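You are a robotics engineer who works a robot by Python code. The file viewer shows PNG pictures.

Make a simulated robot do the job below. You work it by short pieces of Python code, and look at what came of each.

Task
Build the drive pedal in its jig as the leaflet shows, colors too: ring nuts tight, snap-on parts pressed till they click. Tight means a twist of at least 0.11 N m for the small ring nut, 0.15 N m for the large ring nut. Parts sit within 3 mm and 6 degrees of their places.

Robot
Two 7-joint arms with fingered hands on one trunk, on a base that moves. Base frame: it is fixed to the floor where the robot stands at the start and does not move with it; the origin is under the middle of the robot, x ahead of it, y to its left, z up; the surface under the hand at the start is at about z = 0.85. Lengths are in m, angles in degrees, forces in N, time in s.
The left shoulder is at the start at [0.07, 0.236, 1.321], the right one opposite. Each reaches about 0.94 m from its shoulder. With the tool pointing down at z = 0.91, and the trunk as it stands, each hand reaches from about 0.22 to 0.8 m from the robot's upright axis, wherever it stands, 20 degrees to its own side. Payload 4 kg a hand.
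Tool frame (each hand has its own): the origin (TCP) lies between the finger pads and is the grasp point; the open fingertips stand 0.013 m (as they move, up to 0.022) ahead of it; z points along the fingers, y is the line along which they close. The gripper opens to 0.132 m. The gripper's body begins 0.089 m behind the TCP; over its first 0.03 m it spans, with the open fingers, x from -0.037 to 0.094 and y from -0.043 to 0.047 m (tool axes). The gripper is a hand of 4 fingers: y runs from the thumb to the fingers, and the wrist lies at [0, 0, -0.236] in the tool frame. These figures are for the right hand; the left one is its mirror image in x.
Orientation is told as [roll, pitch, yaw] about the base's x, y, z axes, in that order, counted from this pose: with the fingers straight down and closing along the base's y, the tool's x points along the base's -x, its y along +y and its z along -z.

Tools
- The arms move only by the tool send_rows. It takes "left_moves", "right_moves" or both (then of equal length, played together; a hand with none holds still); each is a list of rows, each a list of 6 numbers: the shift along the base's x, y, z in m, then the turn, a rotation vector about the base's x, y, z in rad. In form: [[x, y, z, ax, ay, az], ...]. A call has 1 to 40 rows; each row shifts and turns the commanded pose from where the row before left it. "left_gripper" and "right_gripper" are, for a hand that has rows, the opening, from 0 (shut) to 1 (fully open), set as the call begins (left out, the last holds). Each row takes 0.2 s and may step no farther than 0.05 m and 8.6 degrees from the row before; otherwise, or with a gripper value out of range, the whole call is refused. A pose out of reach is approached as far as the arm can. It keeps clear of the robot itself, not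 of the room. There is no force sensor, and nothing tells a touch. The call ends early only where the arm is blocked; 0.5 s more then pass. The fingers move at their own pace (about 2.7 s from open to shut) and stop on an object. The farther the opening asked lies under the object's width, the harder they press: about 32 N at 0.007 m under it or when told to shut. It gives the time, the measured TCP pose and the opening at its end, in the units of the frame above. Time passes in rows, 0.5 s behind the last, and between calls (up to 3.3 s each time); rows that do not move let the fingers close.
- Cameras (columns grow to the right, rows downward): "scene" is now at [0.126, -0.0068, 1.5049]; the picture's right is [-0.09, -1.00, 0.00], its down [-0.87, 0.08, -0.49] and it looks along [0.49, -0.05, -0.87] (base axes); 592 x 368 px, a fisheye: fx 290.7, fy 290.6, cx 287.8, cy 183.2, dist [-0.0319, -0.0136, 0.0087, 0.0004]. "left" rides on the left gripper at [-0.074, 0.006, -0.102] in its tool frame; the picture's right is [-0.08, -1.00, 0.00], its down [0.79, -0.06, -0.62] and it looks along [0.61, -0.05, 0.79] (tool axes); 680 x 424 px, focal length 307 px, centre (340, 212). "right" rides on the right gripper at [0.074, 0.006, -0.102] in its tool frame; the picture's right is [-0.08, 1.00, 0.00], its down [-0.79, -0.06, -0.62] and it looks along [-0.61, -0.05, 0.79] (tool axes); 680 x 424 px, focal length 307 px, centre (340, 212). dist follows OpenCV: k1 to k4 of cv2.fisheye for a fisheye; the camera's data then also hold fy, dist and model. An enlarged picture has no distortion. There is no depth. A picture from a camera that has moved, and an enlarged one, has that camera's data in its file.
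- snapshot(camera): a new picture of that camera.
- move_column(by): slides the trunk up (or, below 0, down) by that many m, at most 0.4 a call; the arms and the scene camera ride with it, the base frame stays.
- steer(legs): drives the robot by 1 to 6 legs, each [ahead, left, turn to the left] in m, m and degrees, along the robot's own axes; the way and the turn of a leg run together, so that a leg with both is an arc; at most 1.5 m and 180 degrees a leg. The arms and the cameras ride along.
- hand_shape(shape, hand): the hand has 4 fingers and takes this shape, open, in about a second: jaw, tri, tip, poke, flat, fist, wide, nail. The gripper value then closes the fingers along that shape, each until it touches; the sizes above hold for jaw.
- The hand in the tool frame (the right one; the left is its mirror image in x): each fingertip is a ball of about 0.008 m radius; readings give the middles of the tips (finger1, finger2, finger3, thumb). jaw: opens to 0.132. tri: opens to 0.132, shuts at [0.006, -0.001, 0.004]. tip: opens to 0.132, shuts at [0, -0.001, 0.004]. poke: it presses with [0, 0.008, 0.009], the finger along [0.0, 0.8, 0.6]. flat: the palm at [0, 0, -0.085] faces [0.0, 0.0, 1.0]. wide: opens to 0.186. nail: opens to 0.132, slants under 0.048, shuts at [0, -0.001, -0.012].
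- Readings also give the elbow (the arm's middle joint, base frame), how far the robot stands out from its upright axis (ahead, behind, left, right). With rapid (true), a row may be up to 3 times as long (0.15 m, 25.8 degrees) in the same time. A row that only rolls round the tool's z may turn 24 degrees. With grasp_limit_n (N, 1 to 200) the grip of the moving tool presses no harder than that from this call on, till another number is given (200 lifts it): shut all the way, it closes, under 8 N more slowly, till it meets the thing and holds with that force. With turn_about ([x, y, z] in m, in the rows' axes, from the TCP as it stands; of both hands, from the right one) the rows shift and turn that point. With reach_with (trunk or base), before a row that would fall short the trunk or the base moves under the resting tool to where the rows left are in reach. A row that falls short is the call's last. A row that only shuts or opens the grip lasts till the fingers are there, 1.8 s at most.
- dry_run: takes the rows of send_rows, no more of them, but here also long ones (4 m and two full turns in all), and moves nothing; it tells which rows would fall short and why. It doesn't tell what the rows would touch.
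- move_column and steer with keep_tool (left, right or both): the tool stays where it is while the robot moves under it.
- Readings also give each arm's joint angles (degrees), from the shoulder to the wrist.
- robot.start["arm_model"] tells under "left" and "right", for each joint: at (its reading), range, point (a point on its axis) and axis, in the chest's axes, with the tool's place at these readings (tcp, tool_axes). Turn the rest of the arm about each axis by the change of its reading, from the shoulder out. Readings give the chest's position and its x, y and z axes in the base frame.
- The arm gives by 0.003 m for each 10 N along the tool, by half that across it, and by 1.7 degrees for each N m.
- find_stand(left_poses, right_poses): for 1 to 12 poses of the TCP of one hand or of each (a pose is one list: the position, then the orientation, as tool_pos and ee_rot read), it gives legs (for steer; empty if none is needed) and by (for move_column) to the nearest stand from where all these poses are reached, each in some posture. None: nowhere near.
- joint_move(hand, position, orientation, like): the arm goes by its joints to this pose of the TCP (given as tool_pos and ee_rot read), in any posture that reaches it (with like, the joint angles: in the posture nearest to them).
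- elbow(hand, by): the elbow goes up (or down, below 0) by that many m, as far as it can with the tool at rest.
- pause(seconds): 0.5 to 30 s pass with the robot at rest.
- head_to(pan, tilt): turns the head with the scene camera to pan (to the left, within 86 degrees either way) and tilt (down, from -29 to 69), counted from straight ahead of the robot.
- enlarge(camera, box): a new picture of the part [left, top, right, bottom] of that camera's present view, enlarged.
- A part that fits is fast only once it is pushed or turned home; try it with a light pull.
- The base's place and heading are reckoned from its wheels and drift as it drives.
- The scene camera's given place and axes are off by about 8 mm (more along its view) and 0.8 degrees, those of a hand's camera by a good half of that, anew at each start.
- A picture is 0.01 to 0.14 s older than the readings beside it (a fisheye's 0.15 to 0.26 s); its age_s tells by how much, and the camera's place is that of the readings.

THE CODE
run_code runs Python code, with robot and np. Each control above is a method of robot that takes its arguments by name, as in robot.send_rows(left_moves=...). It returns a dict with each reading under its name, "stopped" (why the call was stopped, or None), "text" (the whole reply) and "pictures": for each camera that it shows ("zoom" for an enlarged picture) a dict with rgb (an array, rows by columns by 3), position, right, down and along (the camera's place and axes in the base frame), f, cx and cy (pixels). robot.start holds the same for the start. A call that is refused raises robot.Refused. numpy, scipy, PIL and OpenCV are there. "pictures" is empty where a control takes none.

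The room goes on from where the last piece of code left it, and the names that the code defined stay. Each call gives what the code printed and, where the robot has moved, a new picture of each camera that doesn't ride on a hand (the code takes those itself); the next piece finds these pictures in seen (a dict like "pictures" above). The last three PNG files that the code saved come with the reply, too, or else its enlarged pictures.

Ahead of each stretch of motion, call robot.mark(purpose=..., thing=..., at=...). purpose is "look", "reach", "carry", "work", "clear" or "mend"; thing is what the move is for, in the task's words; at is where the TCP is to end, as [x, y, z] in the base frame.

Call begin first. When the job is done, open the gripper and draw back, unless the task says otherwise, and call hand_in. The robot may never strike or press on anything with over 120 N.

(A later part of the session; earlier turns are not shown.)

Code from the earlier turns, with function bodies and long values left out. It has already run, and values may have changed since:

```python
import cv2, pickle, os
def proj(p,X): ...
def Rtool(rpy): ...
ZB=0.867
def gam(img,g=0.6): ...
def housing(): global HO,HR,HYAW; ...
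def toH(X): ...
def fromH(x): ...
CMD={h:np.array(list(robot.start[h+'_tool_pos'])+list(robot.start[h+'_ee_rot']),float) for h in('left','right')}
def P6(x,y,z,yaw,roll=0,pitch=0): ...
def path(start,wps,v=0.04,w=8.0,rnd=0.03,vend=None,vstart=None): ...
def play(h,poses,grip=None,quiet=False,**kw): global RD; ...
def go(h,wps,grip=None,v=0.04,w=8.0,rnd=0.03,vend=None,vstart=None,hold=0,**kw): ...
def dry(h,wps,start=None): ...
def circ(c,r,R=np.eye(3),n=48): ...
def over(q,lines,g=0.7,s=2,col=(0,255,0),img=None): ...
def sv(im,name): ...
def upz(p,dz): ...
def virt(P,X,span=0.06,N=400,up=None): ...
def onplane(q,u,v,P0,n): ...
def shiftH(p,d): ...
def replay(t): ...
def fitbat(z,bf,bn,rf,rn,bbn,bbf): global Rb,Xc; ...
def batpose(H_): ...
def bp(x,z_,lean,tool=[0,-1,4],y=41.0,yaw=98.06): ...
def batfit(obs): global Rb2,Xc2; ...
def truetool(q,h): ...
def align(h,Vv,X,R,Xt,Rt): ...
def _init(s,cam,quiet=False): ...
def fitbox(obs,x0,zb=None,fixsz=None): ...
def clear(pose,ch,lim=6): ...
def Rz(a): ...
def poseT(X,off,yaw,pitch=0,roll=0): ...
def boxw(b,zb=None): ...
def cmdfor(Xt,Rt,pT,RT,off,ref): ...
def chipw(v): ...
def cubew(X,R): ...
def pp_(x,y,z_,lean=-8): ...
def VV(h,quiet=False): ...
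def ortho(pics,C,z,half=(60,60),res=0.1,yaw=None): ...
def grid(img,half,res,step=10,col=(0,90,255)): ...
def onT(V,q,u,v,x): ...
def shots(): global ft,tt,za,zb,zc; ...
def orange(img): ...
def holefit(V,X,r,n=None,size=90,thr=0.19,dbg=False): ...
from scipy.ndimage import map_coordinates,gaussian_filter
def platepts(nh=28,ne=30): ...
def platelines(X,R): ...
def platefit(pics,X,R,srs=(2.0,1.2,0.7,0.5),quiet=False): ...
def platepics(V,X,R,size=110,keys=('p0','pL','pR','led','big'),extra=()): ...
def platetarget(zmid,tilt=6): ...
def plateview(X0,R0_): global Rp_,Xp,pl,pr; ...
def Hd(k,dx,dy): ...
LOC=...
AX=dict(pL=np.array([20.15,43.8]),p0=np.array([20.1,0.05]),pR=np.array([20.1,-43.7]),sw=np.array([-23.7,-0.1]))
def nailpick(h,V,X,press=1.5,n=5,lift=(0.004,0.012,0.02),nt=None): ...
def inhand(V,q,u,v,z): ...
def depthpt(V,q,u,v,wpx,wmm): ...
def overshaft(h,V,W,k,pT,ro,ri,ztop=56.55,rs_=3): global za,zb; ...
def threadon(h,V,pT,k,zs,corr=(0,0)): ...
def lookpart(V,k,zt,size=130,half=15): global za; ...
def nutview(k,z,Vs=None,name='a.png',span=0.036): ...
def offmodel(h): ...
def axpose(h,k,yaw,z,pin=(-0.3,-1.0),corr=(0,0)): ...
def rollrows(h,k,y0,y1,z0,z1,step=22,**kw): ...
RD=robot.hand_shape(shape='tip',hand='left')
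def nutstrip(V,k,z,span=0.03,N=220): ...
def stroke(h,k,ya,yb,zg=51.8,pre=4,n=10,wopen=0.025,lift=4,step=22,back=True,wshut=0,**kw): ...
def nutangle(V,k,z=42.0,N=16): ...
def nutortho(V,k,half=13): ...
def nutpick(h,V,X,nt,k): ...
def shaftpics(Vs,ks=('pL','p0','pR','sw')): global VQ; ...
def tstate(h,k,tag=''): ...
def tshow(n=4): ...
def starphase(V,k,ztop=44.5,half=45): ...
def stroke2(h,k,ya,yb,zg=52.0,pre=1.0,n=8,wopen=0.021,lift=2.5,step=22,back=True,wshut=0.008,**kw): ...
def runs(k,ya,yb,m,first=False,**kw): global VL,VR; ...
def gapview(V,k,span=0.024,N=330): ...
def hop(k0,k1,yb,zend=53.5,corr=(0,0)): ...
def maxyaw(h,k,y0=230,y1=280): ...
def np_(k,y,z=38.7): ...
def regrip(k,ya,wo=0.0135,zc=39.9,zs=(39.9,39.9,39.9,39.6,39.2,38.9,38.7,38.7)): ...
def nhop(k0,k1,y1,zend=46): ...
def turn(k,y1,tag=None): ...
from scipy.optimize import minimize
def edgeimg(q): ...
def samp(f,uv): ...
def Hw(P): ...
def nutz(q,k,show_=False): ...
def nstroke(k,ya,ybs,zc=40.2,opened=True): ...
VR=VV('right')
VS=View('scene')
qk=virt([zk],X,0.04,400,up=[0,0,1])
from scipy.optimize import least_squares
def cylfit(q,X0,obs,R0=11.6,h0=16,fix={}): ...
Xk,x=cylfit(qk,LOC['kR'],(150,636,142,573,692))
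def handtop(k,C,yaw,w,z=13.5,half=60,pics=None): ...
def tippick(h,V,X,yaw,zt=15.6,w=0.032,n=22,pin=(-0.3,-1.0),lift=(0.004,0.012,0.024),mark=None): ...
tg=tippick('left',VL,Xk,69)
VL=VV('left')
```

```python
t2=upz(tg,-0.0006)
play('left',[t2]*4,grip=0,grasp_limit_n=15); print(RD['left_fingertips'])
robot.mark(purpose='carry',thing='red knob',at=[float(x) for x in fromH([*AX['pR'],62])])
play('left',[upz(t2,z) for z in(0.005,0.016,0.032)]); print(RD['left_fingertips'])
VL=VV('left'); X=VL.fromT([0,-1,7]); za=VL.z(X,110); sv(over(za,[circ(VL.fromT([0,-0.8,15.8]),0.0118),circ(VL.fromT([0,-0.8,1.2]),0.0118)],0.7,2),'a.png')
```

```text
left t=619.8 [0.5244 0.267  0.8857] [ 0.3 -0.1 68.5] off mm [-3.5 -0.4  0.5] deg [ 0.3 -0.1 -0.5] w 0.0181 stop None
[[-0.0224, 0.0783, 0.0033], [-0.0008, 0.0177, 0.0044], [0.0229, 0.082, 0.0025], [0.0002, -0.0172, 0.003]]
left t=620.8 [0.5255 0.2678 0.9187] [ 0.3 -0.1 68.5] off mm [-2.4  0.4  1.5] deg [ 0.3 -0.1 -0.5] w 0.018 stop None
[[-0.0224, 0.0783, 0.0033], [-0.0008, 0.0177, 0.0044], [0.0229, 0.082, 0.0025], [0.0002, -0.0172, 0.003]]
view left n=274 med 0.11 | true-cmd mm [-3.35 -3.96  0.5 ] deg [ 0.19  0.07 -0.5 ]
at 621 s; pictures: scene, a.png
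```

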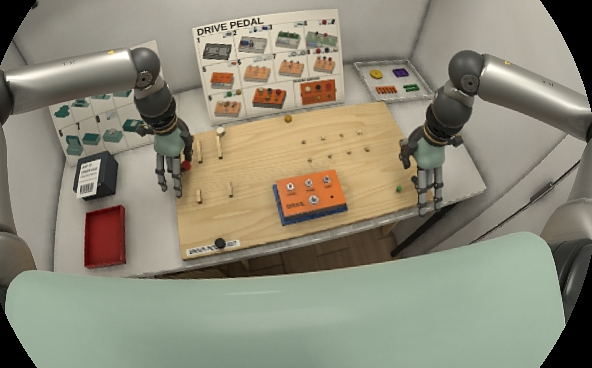

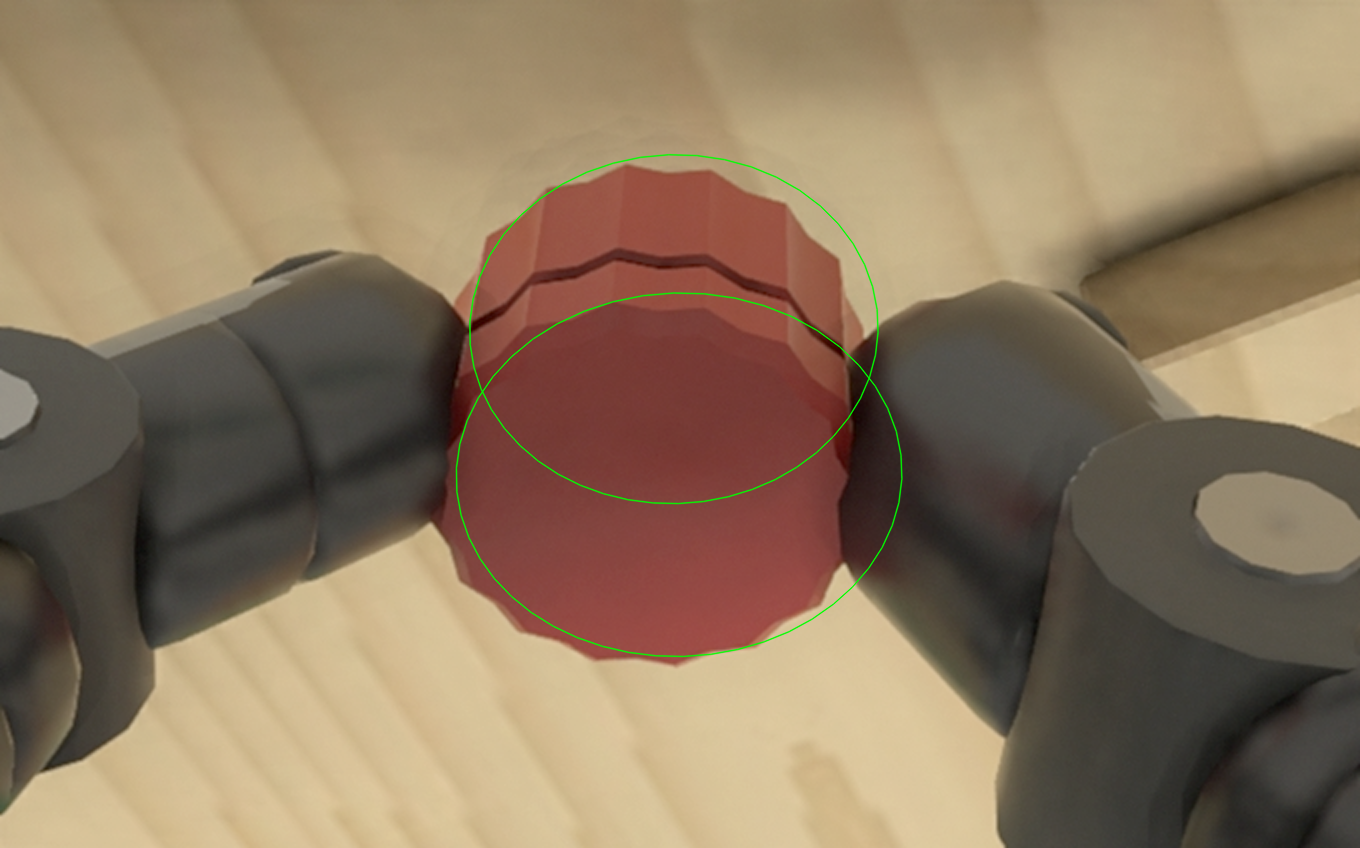

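```python
from scipy.spatial.transform import Rotation as Rot
# calibrate the knob from the picture on the board
pts=[(0,'t',352,570),(0,'g',352,610),(0,'b',354,688),(1,'t',449,569),(1,'g',448,608),(1,'b',444,688),(2,'t',536,537),(2,'g',533,577),(2,'b',528,654),(-1,'t',258,543),(-1,'g',261,580),(-1,'b',268,657),(-2,'t',190,480),(-2,'g',194,520),(-2,'b',202,598),(3,'t',603,474),(3,'g',598,515),(3,'b',592,593),(-3,'t',150,400),(-4,'t',152,314),(-5,'t',190,236),(4,'t',635,385),(5,'t',629,301),(6,'t',590,227)]
d=toH(qk['position'])-toH(Xk); a0=np.arctan2(d[1],d[0])
def res(x):
    o=[]
    for i,l,u,v in pts:
        a=x[2]+i*np.pi/8; P=Xk+HR@np.array([x[0]+x[3]*np.cos(a),x[1]+x[3]*np.sin(a),{'t':x[4],'g':x[5],'b':0.3}[l]])/1000
        o+=list(proj(qk,P)[0]*2-[u,v])
    return o
r=least_squares(res,[0,0,a0-0.2,11.8,14.7,10]); print(np.round(r.x,2),np.std(r.fun))
KN={'knob':dict(R=r.x[3],zt=r.x[4],zg=r.x[5],zb=0.3,dep=0.04,ch=1.2)}
def kcurves(G,T,o,phase):
    A=np.radians(np.arange(0,360,1.25)); rr=G['R']*(1-G['dep']*abs(((np.degrees(A)-phase)/22.5+0.5)%1-0.5)*2)
    n=np.c_[np.cos(A),np.sin(A),0*A]; f=lambda r_,z:T[1]+(n*r_[:,None]+[0,0,z])@T[0].T/1000
    v=o-T[1]; v=T[0].T@v; vh=v[:2]/np.linalg.norm(v[:2]); c=n[:,:2]@vh; el=np.arctan2(v[2],np.linalg.norm(v[:2]))
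    far=f(rr,G['zt']) if el>np.radians(45) else f(rr-G['ch'],G['zt']+G['ch'])
    return dict(b=(f(rr,G['zb']),c>0.35),g=(f(rr-0.1,G['zg']),c>0.35),t=(far,c<-0.35),s=(f(rr,G['zt']),c>0.5))
def kpose(x,T0): return (Rot.from_rotvec(np.radians([x[3],x[4],0])).as_matrix()@T0[0], T0[1]+x[:3]/1000+(np.eye(3)-Rot.from_rotvec(np.radians([x[3],x[4],0])).as_matrix())@T0[0]@[0,0,0.009])
def kfit(qs,T0,G,ph=None,sig=(4,2,1),shifts=None):
    masks=[{k_:m for k_,(P,m) in kcurves(G,T0,q['position'],0).items()} for q in qs]
    def score(x,F,s_):
        T=kpose(x,T0); tot=0
        for q,f,M in zip(qs,F,masks):
            C=kcurves(G,T,q['position'],x[5]); ax=proj(q,T[1]+T[0][:,2]*0.005)[0]-proj(q,T[1])[0]; ax/=np.linalg.norm(ax)
            for k_ in 'bgt':
                uv=proj(q,C[k_][0][M[k_]]); d_=max(1.2,s_*1.2)*ax; a=samp(f,uv+d_); b=samp(f,uv-d_)
                if k_=='g': e=np.clip(((samp(f,uv+d_*1.8)+samp(f,uv-d_*1.8))/2-samp(f,uv)).mean(1)*3,-0.2,2)
                else: e=np.linalg.norm(a-b,axis=1)
                tot+=np.tanh(e*1.5).sum()
        return -tot/100
    x=np.zeros(6)
    for j,s_ in enumerate(sig):
        F=[gaussian_filter(np.log(q['rgb'].astype(float)+15),(s_,s_,0)) for q in qs]
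        if j==0: x[5]=ph if ph is not None else 0
        if j>0 or ph is None: x[5]=min(np.arange(0,22.5,1.5),key=lambda p_:score(np.r_[x[:5],p_],F,s_))
        for rep in range(2):
            x=minimize(score,x,args=(F,s_),method='Nelder-Mead',options=dict(initial_simplex=np.vstack([x,x+np.diag([.25,.25,.25,1,1,1.5])*s_]),xatol=0.01,fatol=1e-4,maxfev=700)).x
    T=kpose(x,T0); ims=[]
    for q in qs:
        C=kcurves(G,T,q['position'],x[5]); im=over(q,[],0.7,2)
        for k_ in 'bgt':
            for u,v in proj(q,C[k_][0][C[k_][1]])[::2]*2: cv2.circle(im,(int(u),int(v)),1,(0,255,0),-1)
        ims.append(im)
    return T,x[5],ims,-score(x,F,s_)
def kq(V,X,span=0.036,N=300): return virt([V.z(X,80)],X,span,N,up=[0,0,1])
def ktell(V,T):
    ax=HR.T@T[0][:,2]; print(' bottom H',np.round(toH(T[1]),2),'tilt H deg',np.round(np.degrees(ax[:2]),1),'| in tool',np.round(V.toT(T[1]),2),'axis',np.round(np.degrees(V.R.T@T[0][:,2])[:2],1))
T0=(HR.copy(),VL.fromT([0,0.6,15.8])); q1=kq(VL,VL.fromT([0,0,7]))
TK,ph,ims,sc=kfit([q1],T0,KN['knob']); ktell(VL,TK); print(ph,sc); sv(ims[0],'a.png')
```

```text
[-0.01  0.01  0.89 11.91 14.46  9.8 ] 2.0295849850487664
 bottom H [141.49 282.51  32.03] tilt H deg [-2.9  0.3] | in tool [ 0.36  0.16 15.49] axis [1.2 2.9]
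5.990733104153793 2.2855871851006975
at 621 s; pictures: a.png
```

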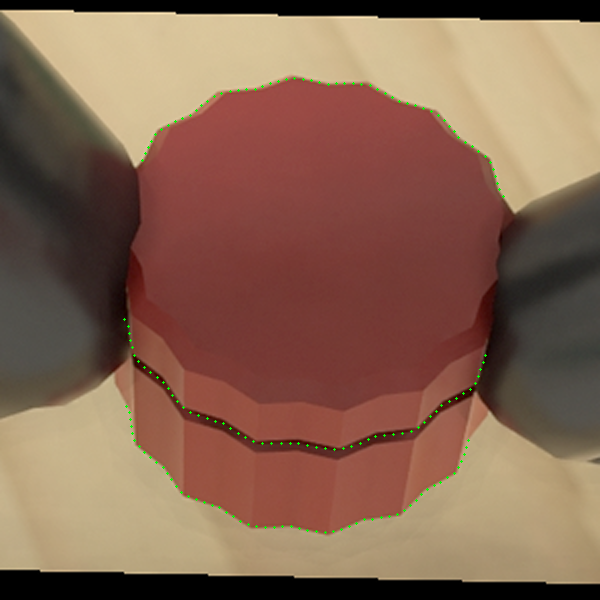

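```python
R00=Rtool([0,0,0])
def eul(R,near):
    y,p,r_=Rot.from_matrix(R@R00.T).as_euler('ZYX',degrees=True); return np.array([r_,p,y+360*round((near-y)/360)])
assert np.allclose(eul(Rtool([3,-2,170]),170),[3,-2,170])
def upright(a):
    k_=np.cross(a,[0,0,1]); s_=np.linalg.norm(k_); return np.eye(3) if s_<1e-9 else Rot.from_rotvec(k_/s_*np.arcsin(s_)).as_matrix()
def place(h,V,T,X,yaw=None,level=1.0,off=None):
    """commanded pose that puts the part's bottom centre at X, upright; off = expected true-cmd there (mm), else as now"""
    c=CMD[h]; Rc=Rtool(c[3:]); dR=Rot.from_rotvec(Rot.from_matrix(upright(T[0][:,2])).as_rotvec()*level).as_matrix()
    if yaw is not None: dR=Rz(yaw-c[5])@dR
    tcp=V.fromT([0,0,0]); p=np.array(X)-dR@(T[1]-tcp); o=(tcp-c[:3]) if off is None else np.array(off)/1000
    return np.r_[p-o,eul(dR@Rc,c[5] if yaw is None else yaw)]
def intool(V,T): return (V.R.T@T[0],V.toT(T[1]))
def fromtool(V,Tt): return (V.R@Tt[0],V.fromT(Tt[1]))
Tt=intool(VL,TK)
tg=place('left',VL,TK,fromH([*AX['pR'],60.5]),yaw=98,off=(-2.0,-1.2,0.4)); print(tg,toH(tg[:3]))
c0=CMD['left'].copy(); w1=c0+(tg-c0)*0.2; w1[2]=ZB+0.088
wps=[w1,upz(tg,0.014),tg]; r=dry('left',wps)
go('left',wps,v=0.045,rnd=0.02,vend=0.006)
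def twoview(h,k,Tt,G,z=56.55,name='a.png'):
    global VL,VR,TK
    VL=VV('left'); VR=VV('right'); V=VL if h=='left' else VR; T0=fromtool(V,Tt); X=T0[1]+[0,0,0.004]
    qs=[kq(V,T0[1]+[0,0,0.006]),kq(VR if h=='left' else VL,X,0.042)]
    TK,ph,ims,sc=kfit(qs,T0,G,sig=(3,1.5,1)); ktell(V,TK); print(' axis',AX[k],'score',sc)
    S=fromH([*AX[k],z]); rs=4.4 if k=='sw' else 3
    for q,im in zip(qs,ims): over(q,[circ(S-[0,0,0.0012],rs/1000),circ(S-[0,0,0.009],rs/1000)],col=(0,0,255),img=im); over(q,[circ(TK[1],rs/1000+0.0003)],col=(255,255,0),img=im)
    sv(np.hstack(ims),name); return qs
qs=twoview('left','pR',Tt,KN['knob'])
```

```text
[ 0.4519 -0.0751  0.9457  2.694   1.1245 98.0264] [ 22.4454 -42.2798  75.549 ]
every row is in reach
left fingertips at the last pose, as now bent (base frame): [[0.368, -0.062, 0.946], [0.43, -0.077, 0.942], [0.37, -0.108, 0.947], [0.465, -0.072, 0.942]]
left t=623.8 [ 0.4486 -0.0727  0.9466] [ 2.5  1.1 97.4] off mm [-3.3  2.4  0.9] deg [-0.2 -0.  -0.6] w 0.0179 stop None
view left n=534 med 0.08 | true-cmd mm [-2.74 -1.05  0.6 ] deg [-0.07  0.13 -0.65]
view right n=534 med 0.07 | true-cmd mm [-0.14  0.95 -0.96] deg [ 0.14 -0.21  0.21]
 bottom H [ 18.89 -43.58  60.92] tilt H deg [-0.4  1.8] | in tool [ 0.32 -0.   15.26] axis [-0.6  3.1]
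 axis [ 19.35 -43.87] score 3.2386548019246764
at 624 s; pictures: scene, a.png
```

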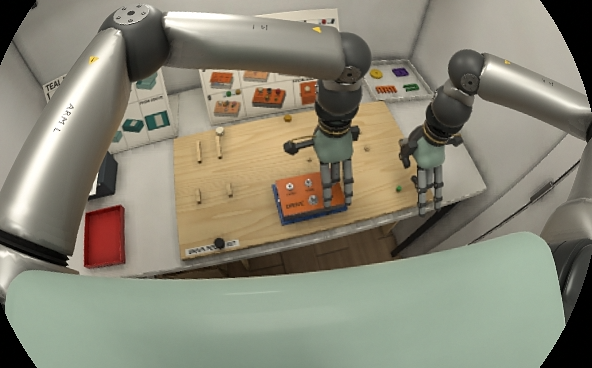

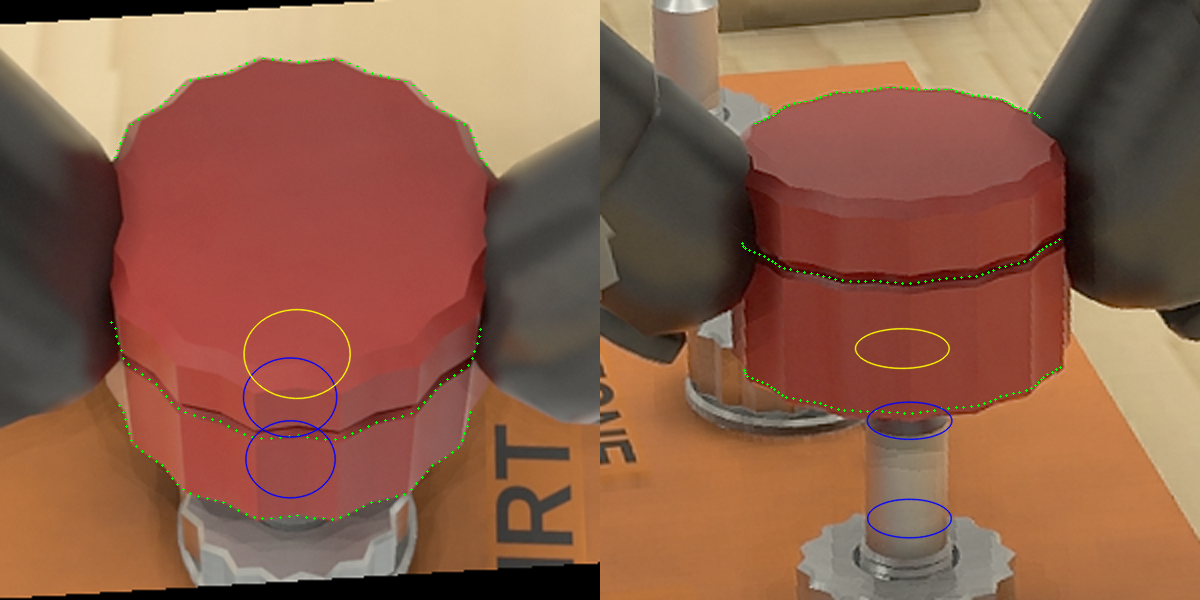

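```python
def lower(h,k,T,zs,corr=(0,0),tilt=(0,0)):
    X=toH(T[1]); c0=CMD[h].copy(); d=AX[k]-X[:2]+np.array(corr)
    return play(h,[shiftH(c0,[d[0],d[1],z-X[2]]) for z in zs])
TK1,ph,ims,sc=kfit(qs[:1],TK,KN['knob'],sig=(3,1.5,1)); ktell(VL,TK1)
lower('left','pR',TK,[58.5,56,53.5,51],corr=(0.1,0))
Tt=intool(VL,TK1); qs=twoview('left','pR',Tt,KN['knob'])
```

```text
bottom H [ 18.89 -43.42  60.71] tilt H deg [-0.5 -0.8] | in tool [ 0.16 -0.01 15.46] axis [2.  3.1]
left t=624.9 [ 0.4499 -0.0756  0.9361] [ 2.5  1.1 97.4] off mm [-2.6 -0.3  0.3] deg [-0.2 -0.  -0.6] w 0.0179 stop None
view left n=511 med 0.08 | true-cmd mm [-2.83 -0.76  0.36] deg [-0.09  0.12 -0.65]
view right n=525 med 0.08 | true-cmd mm [-0.03  0.95 -1.02] deg [ 0.13 -0.22  0.2 ]
 bottom H [ 19.39 -43.69  50.78] tilt H deg [-0.4  2.3] | in tool [ 0.44  0.01 15.24] axis [-1.  3.]
 axis [ 19.35 -43.87] score 2.9779168523457
at 625 s; pictures: scene, a.png
```

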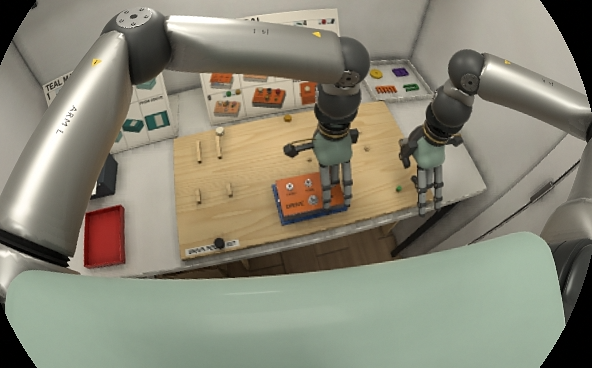

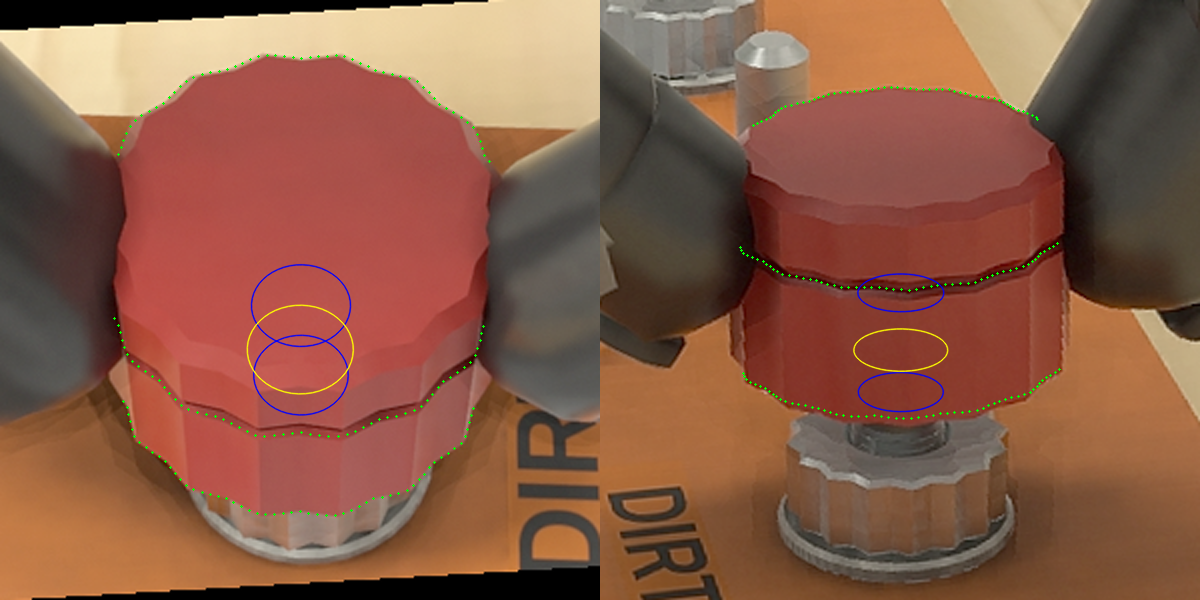

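```python
robot.mark(purpose='work',thing='red knob',at=[float(x) for x in fromH([*AX['pR'],62])])
cP=CMD['left'].copy(); zP=50.7
def kcheck(h,k,G,Tt=None):
    global VL,VR,TK,qs
    VL=VV('left'); VR=VV('right',True); V,W=(VL,VR) if h=='left' else (VR,VL)
    T0=fromtool(V,Tt) if Tt is not None else TK
    qs=[kq(V,T0[1]+[0,0,0.006]),kq(W,fromH([*AX[k],51]),0.042)]
    TK,ph,ims,sc=kfit(qs[:1],T0,G,sig=(3,1.5,1)); ktell(V,TK)
    im=over(qs[1],[],0.7,2); d=qs[1]['position']-fromH([*AX[k],51]); d[2]=0; d/=np.linalg.norm(d)
    for zz in np.arange(44,66):
        u,v=proj(qs[1],fromH([*AX[k],zz])+d*G['R']*0.98/1000)[0]*2; cv2.line(im,(int(u-6),int(round(v))),(int(u+6),int(round(v))),(0,255,0),1)
        if zz%2==0: cv2.putText(im,'%d'%zz,(int(u+8),int(v+4)),0,0.4,(0,255,0),1)
    sv(np.hstack([ims[0],im]),'a.png'); return V
play('left',[upz(cP,(z-zP)/1000) for z in(49,47.5,46,44.5,43,42)],grip=0,grasp_limit_n=28); print(RD['left_fingertips'])
V=kcheck('left','pR',KN['knob'],Tt)
```

```text
left t=626.3 [ 0.4479 -0.0744  0.9311] [ 2.7  1.2 97.4] off mm [-4.6  0.9  4. ] deg [ 0.   0.1 -0.6] w 0.0179 stop None
[[-0.0228, 0.078, 0.0031], [-0.0004, 0.0172, 0.005], [0.0227, 0.0776, 0.0035], [0.0002, -0.0172, 0.003]]
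view left n=526 med 0.07 | true-cmd mm [-2.91 -1.38  4.79] deg [-0.07  0.2  -0.64]
 bottom H [ 19.22 -43.54  47.25] tilt H deg [-0.3 -2. ] | in tool [-0.32  0.04 14.49] axis [3.3 2.9]
at 626 s; pictures: scene, a.png
```

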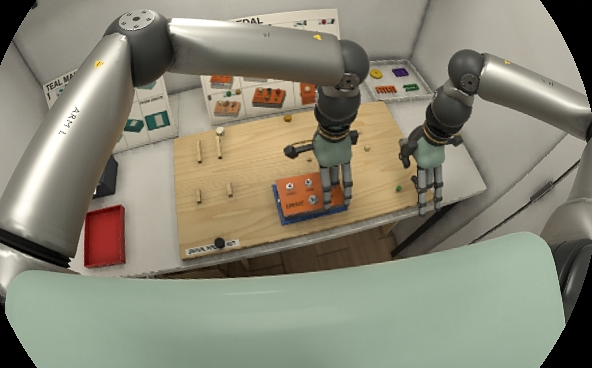

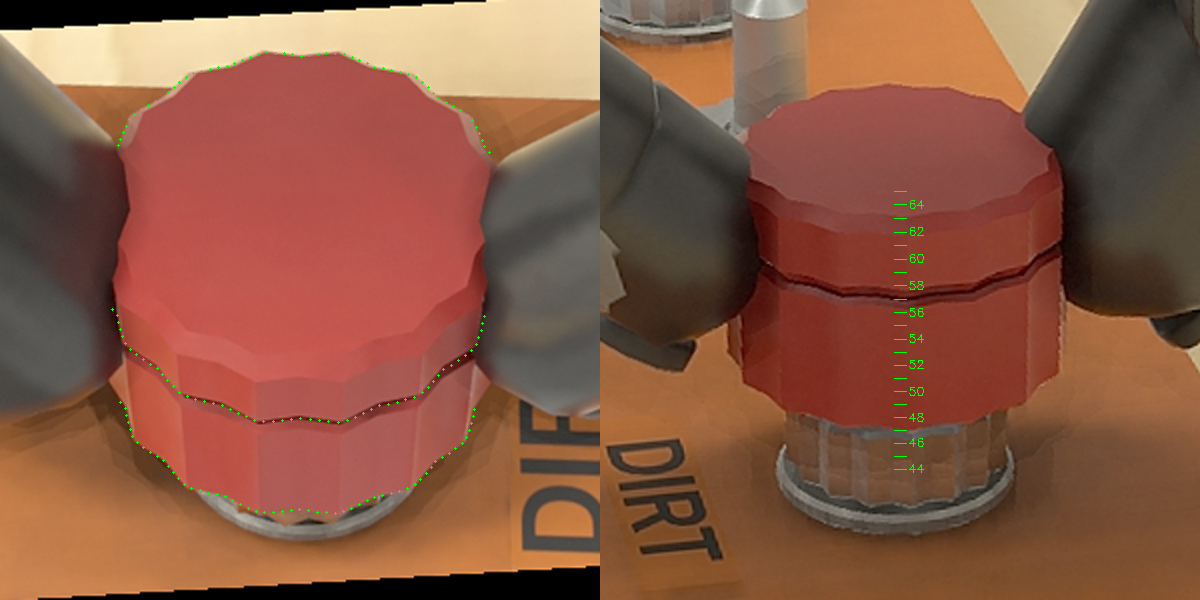

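```python
play('left',[upz(cP,(z-zP)/1000) for z in(40.5,39,37.7)]); print(RD['left_fingertips'])
V=kcheck('left','pR',KN['knob'])
```

```text
left t=627.0 [ 0.4493 -0.0756  0.9306] [ 2.5  1.2 97.5] off mm [-3.2 -0.3  7.8] deg [-0.2  0.1 -0.5] w 0.0183 stop None
[[-0.0228, 0.078, 0.0031], [0.0006, 0.0172, 0.0045], [0.0227, 0.0776, 0.0035], [0.0002, -0.0149, 0.0033]]
view left n=545 med 0.07 | true-cmd mm [-2.6  -1.45  7.46] deg [-0.13  0.22 -0.59]
 bottom H [ 19.22 -43.55  47.18] tilt H deg [-0.2 -2. ] | in tool [-0.38  0.44 12.94] axis [3.4 2.7]
at 627 s; pictures: scene, a.png
```

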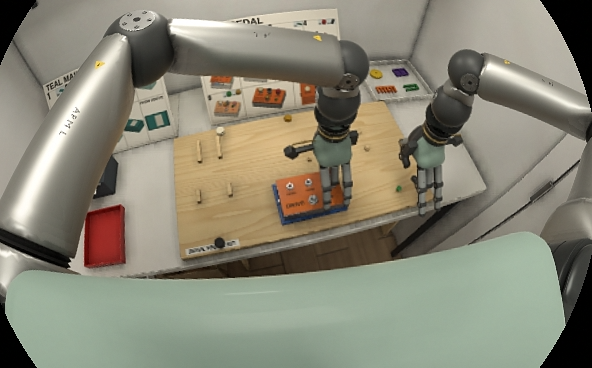

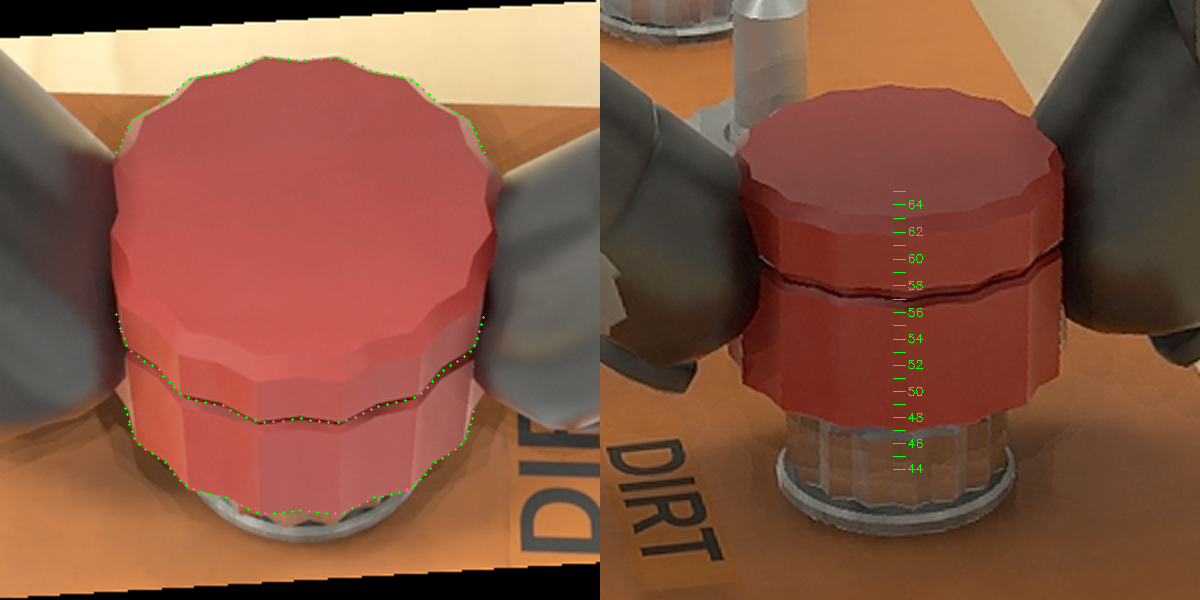

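```python
c1=CMD['left'].copy()
play('left',[upz(c1,z/1000) for z in(3.5,6.3,7.0)],quiet=True)
c2=CMD['left'].copy()
play('left',[c2,c2]+[upz(c2,z/1000) for z in(1,2.5,4)],grip=0,grasp_limit_n=1.5); print(RD['left_fingertips'])
V=kcheck('left','pR',KN['knob'])
```

```text
left t=629.2 [ 0.4502 -0.0748  0.9334] [ 2.6  1.2 97.4] off mm [-2.3  0.5 -0.4] deg [-0.1  0.1 -0.6] w 0.0183 stop None
[[-0.0229, 0.0912, -0.0032], [0.0001, 0.0194, 0.004], [0.0229, 0.0902, -0.0023], [0.0002, -0.0177, 0.0036]]
view left n=503 med 0.08 | true-cmd mm [-2.69 -1.28 -0.11] deg [-0.07  0.11 -0.66]
 bottom H [ 19.24 -43.5   47.34] tilt H deg [-0.2 -2. ] | in tool [-0.29  0.18 16.2 ] axis [3.2 2.8]
at 629 s; pictures: scene, a.png
```

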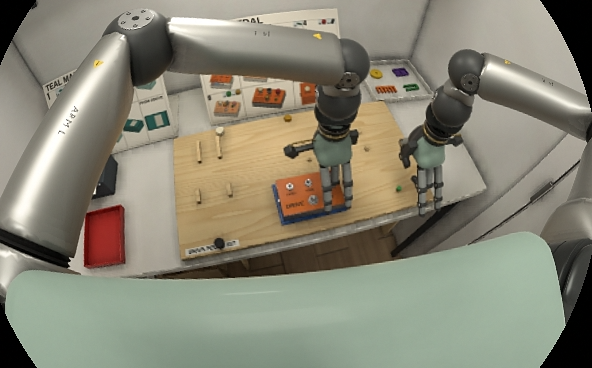

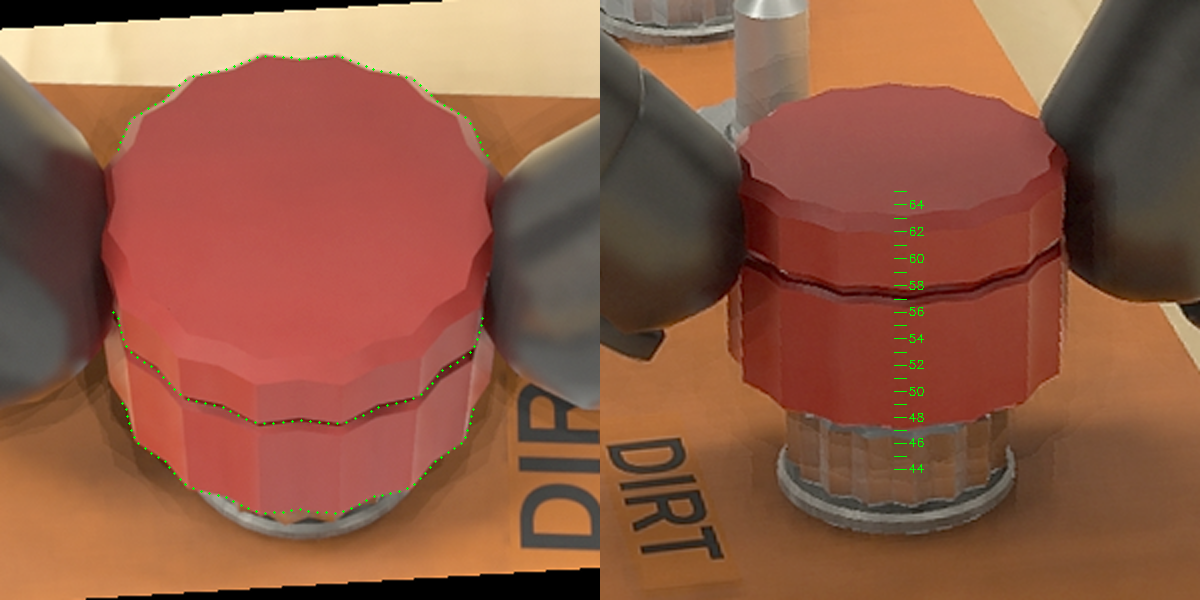

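```python
def hoverpose(k,yaw,z,off,pin=(-0.3,-0.8)):
    return P6(*(LOC[k]+[0,0,z/1000]-np.array(off)/1000-Rtool([0,0,yaw])@np.r_[pin,0]/1000),yaw)
c0=CMD['left'].copy(); hv=hoverpose('kB',84,40,(-2.3,-1.5,0))
w2=upz(hv,0.04); w2[:2]=hv[:2]+0.25*(c0[:2]-hv[:2]); w2[2]=ZB+0.086
wps=[upz(c0,0.026),w2,hv]; r=dry('left',wps+[upz(hv,-0.025)])
if 'every row is in reach' in r['text']:
    robot.mark(purpose='clear',thing='red knob',at=[float(x) for x in upz(c0,0.026)[:3]])
    ps=path(c0,wps,v=0.045,rnd=0.015,vstart=0.008,vend=0.008)
    play('left',[c0,upz(c0,0.001)]+ps[:2],grip=0.032,grasp_limit_n=15,quiet=True)
    robot.mark(purpose='reach',thing='black knob',at=[float(x) for x in LOC['kB']+[0,0,0.016]])
    play('left',ps[2:])
    VL=VV('left'); q1=kq(VL,LOC['kB']+[0,0,0.007]); TK,ph,ims,sc=kfit([q1],(HR.copy(),LOC['kB'].copy()),KN['knob']); ktell(VL,TK); print(toH(LOC['kB']),sc)
    VR=VV('right'); sv(np.hstack([ims[0],over(kq(VR,fromH([*AX['pR'],51]),0.042),[],0.7,2)]),'a.png')
```

```text
every row is in reach
left fingertips at the last pose, as now bent (base frame): [[0.235, 0.214, 0.888], [0.304, 0.183, 0.88], [0.231, 0.168, 0.888], [0.341, 0.179, 0.881]]
left t=633.8 [0.322  0.1812 0.9114] [ 0.2 -0.1 83.5] off mm [-4.8  0.7  1.2] deg [ 0.2 -0.1 -0.5] w 0.0338 stop None
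view left n=238 med 0.11 | true-cmd mm [-1.84 -2.05  1.33] deg [ 0.03  0.09 -0.5 ]
 bottom H [-66.96 227.16  -0.46] tilt H deg [-0.7 -1. ] | in tool [-0.84 -0.5  41.78] axis [1.2 0.5]
[-67.1527 227.2403   0.    ] 2.0891365211723727
view right n=702 med 0.09 | true-cmd mm [ 0.11  1.18 -0.83] deg [ 0.15 -0.2   0.2 ]
at 634 s; pictures: scene, a.png
```

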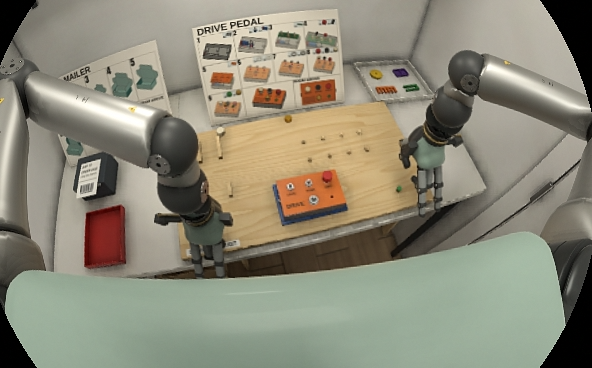

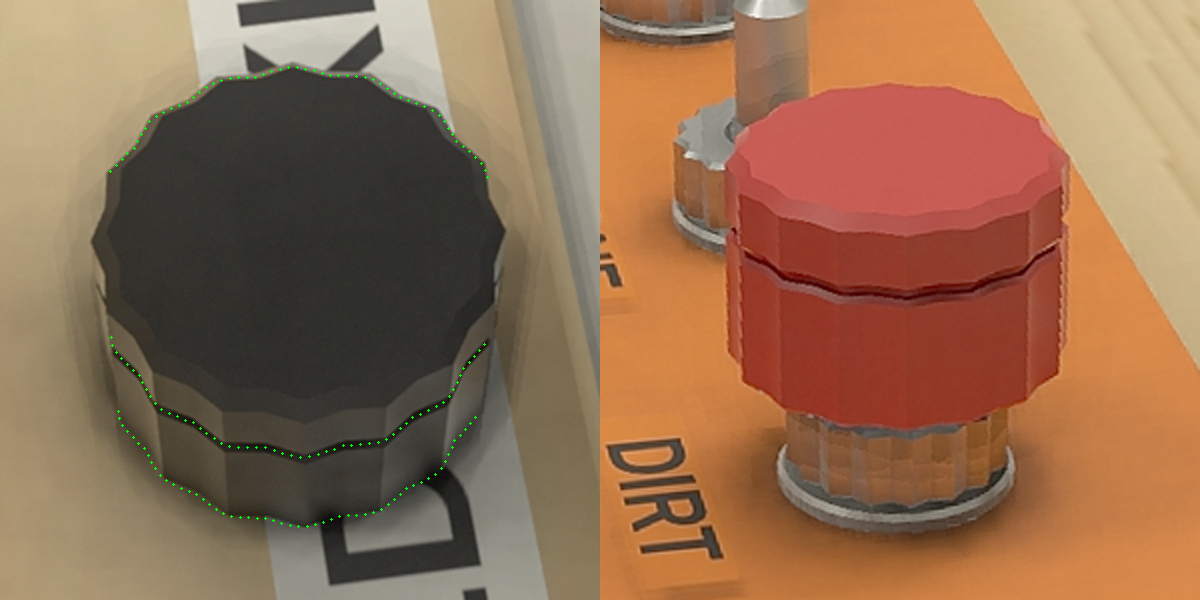

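```python
def knobpick(h,V,X,yaw,k,thing,G,zt=15.2,n=15,zl=(0.005,0.016,0.032)):
    tg=tippick(h,V,X,yaw,zt=zt)
    V=VV(h); print('base in tool',V.toT(X)); dz=np.clip(15.6-V.toT(X)[2],-1,1); t2=upz(tg,dz/1000)
    play(h,[t2]*4,grip=0,grasp_limit_n=n); print(RD[h+'_fingertips'])
    robot.mark(purpose='carry',thing=thing,at=[float(x) for x in fromH([*AX[k],62])])
    play(h,[upz(t2,z) for z in zl],quiet=True)
    V=VV(h); q1=kq(V,V.fromT([0,0,7])); T,ph,ims,sc=kfit([q1],(HR.copy(),V.fromT([0,0,15.5])),G); ktell(V,T); print(sc); sv(ims[0],'a.png'); return V,T
VL,TK=knobpick('left',VL,np.r_[TK[1][:2],ZB],84,'p0','black knob',KN['knob'])
```

```text
left t=635.0 [0.322  0.1835 0.8853] [ 0.2 -0.1 83.5] off mm [-4.4  2.5  1.3] deg [ 0.2 -0.1 -0.5] w 0.0338 stop None
view left n=193 med 0.08 | true-cmd mm [-2.04 -1.12  1.62] deg [ 0.07  0.02 -0.52]
base in tool [ 0.6195 -1.3222 15.49  ]
left t=637.1 [0.3224 0.1811 0.8861] [ 0.2 -0.1 83.5] off mm [-4.   0.1  2. ] deg [ 0.2 -0.1 -0.5] w 0.02 stop None
[[-0.0231, 0.0885, -0.0012], [-0.0002, 0.0168, 0.0043], [0.0237, 0.0864, 0.0008], [-0.0001, -0.0178, 0.0027]]
view left n=258 med 0.14 | true-cmd mm [-1.27 -1.94  1.18] deg [ 0.08  0.02 -0.49]
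 bottom H [-67.49 225.71  31.72] tilt H deg [-0.6 -1. ] | in tool [ 1.43 -0.32 15.44] axis [1.2 0.4]
2.554640658028342
at 639 s; pictures: scene, a.png
```

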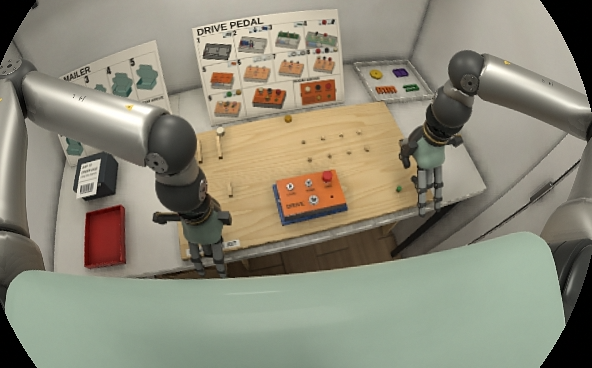

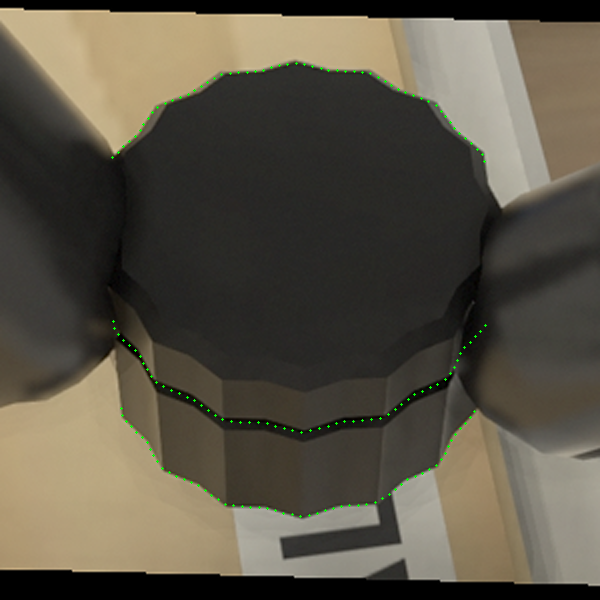

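```python
def carry(h,V,T,k,yaw,off,level=0.0,zb=60.5,ztr=0.090,s1=0.2):
    global Tt
    Tt=intool(V,T); tg=place(h,V,T,fromH([*AX[k],zb]),yaw=yaw,level=level,off=off)
    c0=CMD[h].copy(); w1=c0+(tg-c0)*s1; w1[2]=ZB+ztr; w2=tg.copy(); w2[2]=ZB+ztr
    wps=[w1,w2,tg]; r=dry(h,wps)
    if 'every row is in reach' in r['text']: go(h,wps,v=0.045,rnd=0.018,vend=0.006)
def look2(h,k,G,z=56.55):
    global VL,VR,TK,qs
    VL=VV('left'); VR=VV('right'); V,W=(VL,VR) if h=='left' else (VR,VL); T0=fromtool(V,Tt)
    qs=[kq(V,T0[1]+[0,0,0.006]),kq(W,T0[1]+[0,0,0.001],0.042)]
    TK,ph,ims,sc=kfit(qs[:1],T0,G,sig=(3,1.5,1)); ktell(V,TK); print(' axis',AX[k],'score',sc)
    im=over(qs[1],[],0.7,2); C=kcurves(G,TK,qs[1]['position'],ph)
    for k_ in 'bgt':
        for u,v in proj(qs[1],C[k_][0][C[k_][1]])[::3]*2: cv2.circle(im,(int(u),int(v)),1,(0,255,0),-1)
    ims.append(im); S=fromH([*AX[k],z]); rs=4.4 if k=='sw' else 3
    for q,im in zip(qs,ims): over(q,[circ(S-[0,0,0.0012],rs/1000),circ(S-[0,0,0.009],rs/1000)],col=(0,0,255),img=im); over(q,[circ(TK[1],rs/1000+0.0003)],col=(255,255,0),img=im)
    sv(np.hstack(ims),'a.png')
carry('left',VL,TK,'p0',98,(-2.4,-1.3,0.5)); look2('left','p0',KN['knob'])
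```

```text
every row is in reach
left fingertips at the last pose, as now bent (base frame): [[0.361, -0.018, 0.943], [0.425, -0.033, 0.941], [0.366, -0.064, 0.942], [0.459, -0.028, 0.943]]
left t=641.2 [ 0.4424 -0.0306  0.9465] [ 0.2  0.  97.7] off mm [-2.5  0.5  0.9] deg [ 0.2  0.  -0.3] w 0.02 stop None
view left n=492 med 0.09 | true-cmd mm [-2.2  -1.91  0.34] deg [ 0.15  0.11 -0.16]
view right n=590 med 0.08 | true-cmd mm [ 0.31  1.06 -0.99] deg [ 0.17 -0.19  0.2 ]
 bottom H [19.61 -0.84 60.04] tilt H deg [-0.7 -1.7] | in tool [ 1.5  -0.41 15.74] axis [1.8 0.8]
 axis [19.42 -0.12] score 1.7958288751589533
at 641 s; pictures: scene, a.png
```

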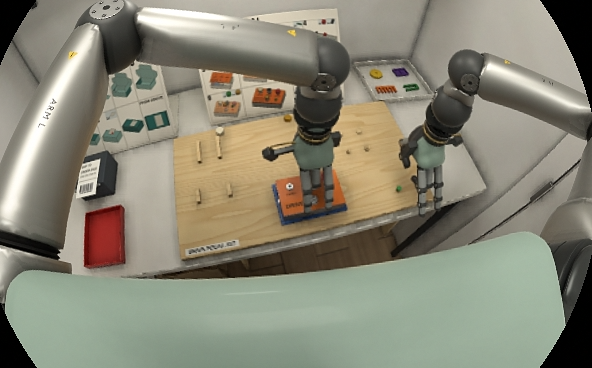

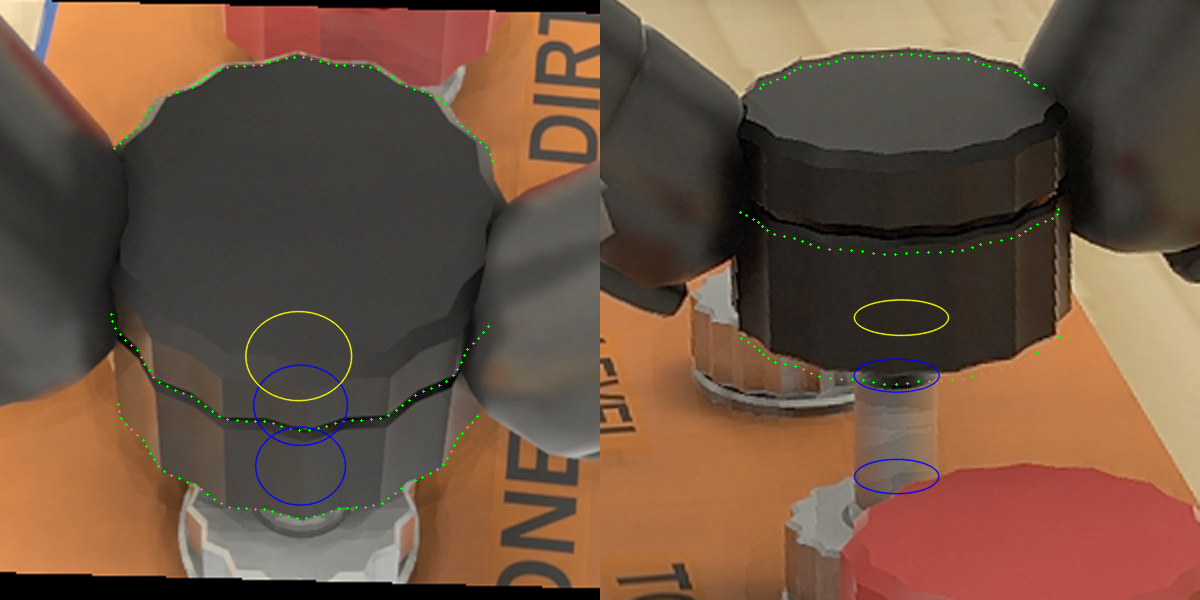

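```python
lower('left','p0',TK,[58,55.5,53,50.4],corr=(-0.2,-0.4))
look2('left','p0',KN['knob'])
```

```text
left t=642.2 [ 0.4413 -0.0306  0.9349] [ 0.1 -0.1 97.7] off mm [-3.1  0.2 -1.1] deg [ 0.1 -0.1 -0.3] w 0.02 stop None
view left n=519 med 0.08 | true-cmd mm [-2.04 -1.32  0.07] deg [ 0.11  0.05 -0.21]
view right n=621 med 0.07 | true-cmd mm [ 0.2   0.8  -0.93] deg [ 0.13 -0.2   0.2 ]
 bottom H [19.48  0.04 50.13] tilt H deg [-0.8 -1.8] | in tool [ 1.51 -0.42 15.74] axis [1.8 0.9]
 axis [19.42 -0.12] score 1.9769241679514773
at 642 s; pictures: scene, a.png
```

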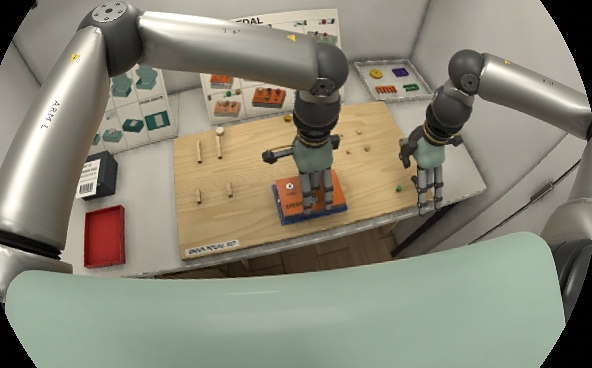

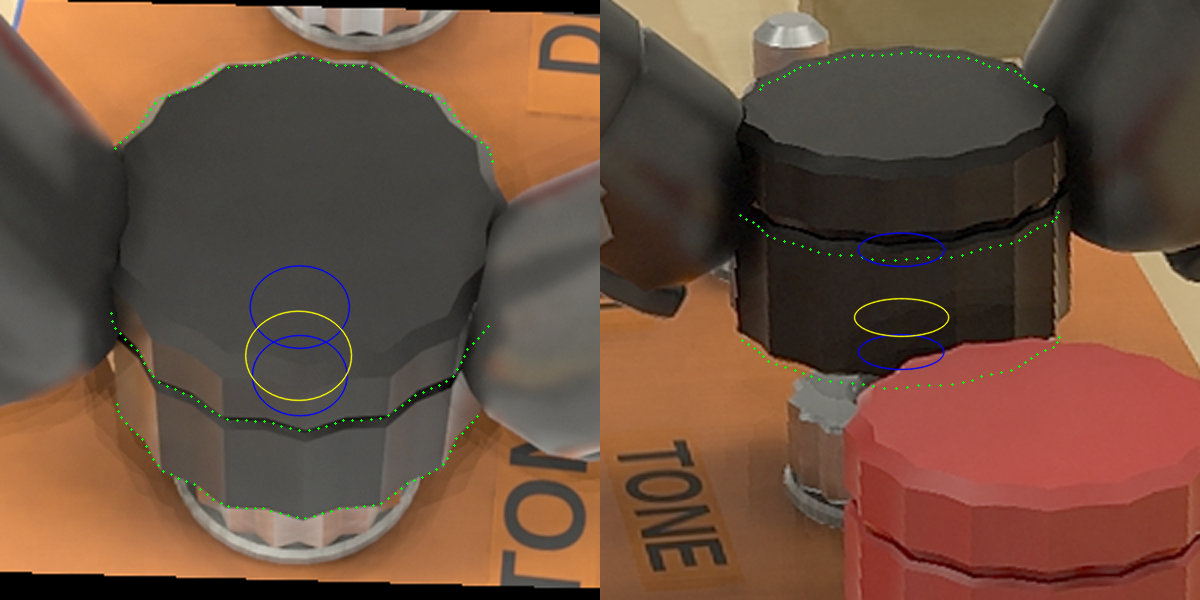

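```python
robot.mark(purpose='work',thing='black knob',at=[float(x) for x in fromH([*AX['p0'],62])])
cP=CMD['left'].copy(); zP=50.8
play('left',[upz(cP,(z-zP)/1000) for z in(49,47.5,46,44,42,40.5,39.7)],grip=0,grasp_limit_n=28); print(RD['left_fingertips'])
V=kcheck('left','p0',KN['knob'],Tt)
```

```text
left t=643.7 [ 0.4418 -0.0306  0.9301] [ 0.  -0.1 97.9] off mm [-2.6  0.2  5.2] deg [ 0.  -0.1 -0.1] w 0.0204 stop None
[[-0.0239, 0.0779, 0.0032], [0.0, 0.0163, 0.0037], [0.0231, 0.0781, 0.0032], [0.0001, -0.0172, 0.0014]]
view left n=518 med 0.08 | true-cmd mm [-1.78 -1.36  5.89] deg [-0.1   0.15 -0.06]
 bottom H [19.33 -0.24 46.66] tilt H deg [ 0.1 -1.7] | in tool [ 1.7   0.04 13.93] axis [ 1.9 -0.2]
at 644 s; pictures: scene, a.png
```

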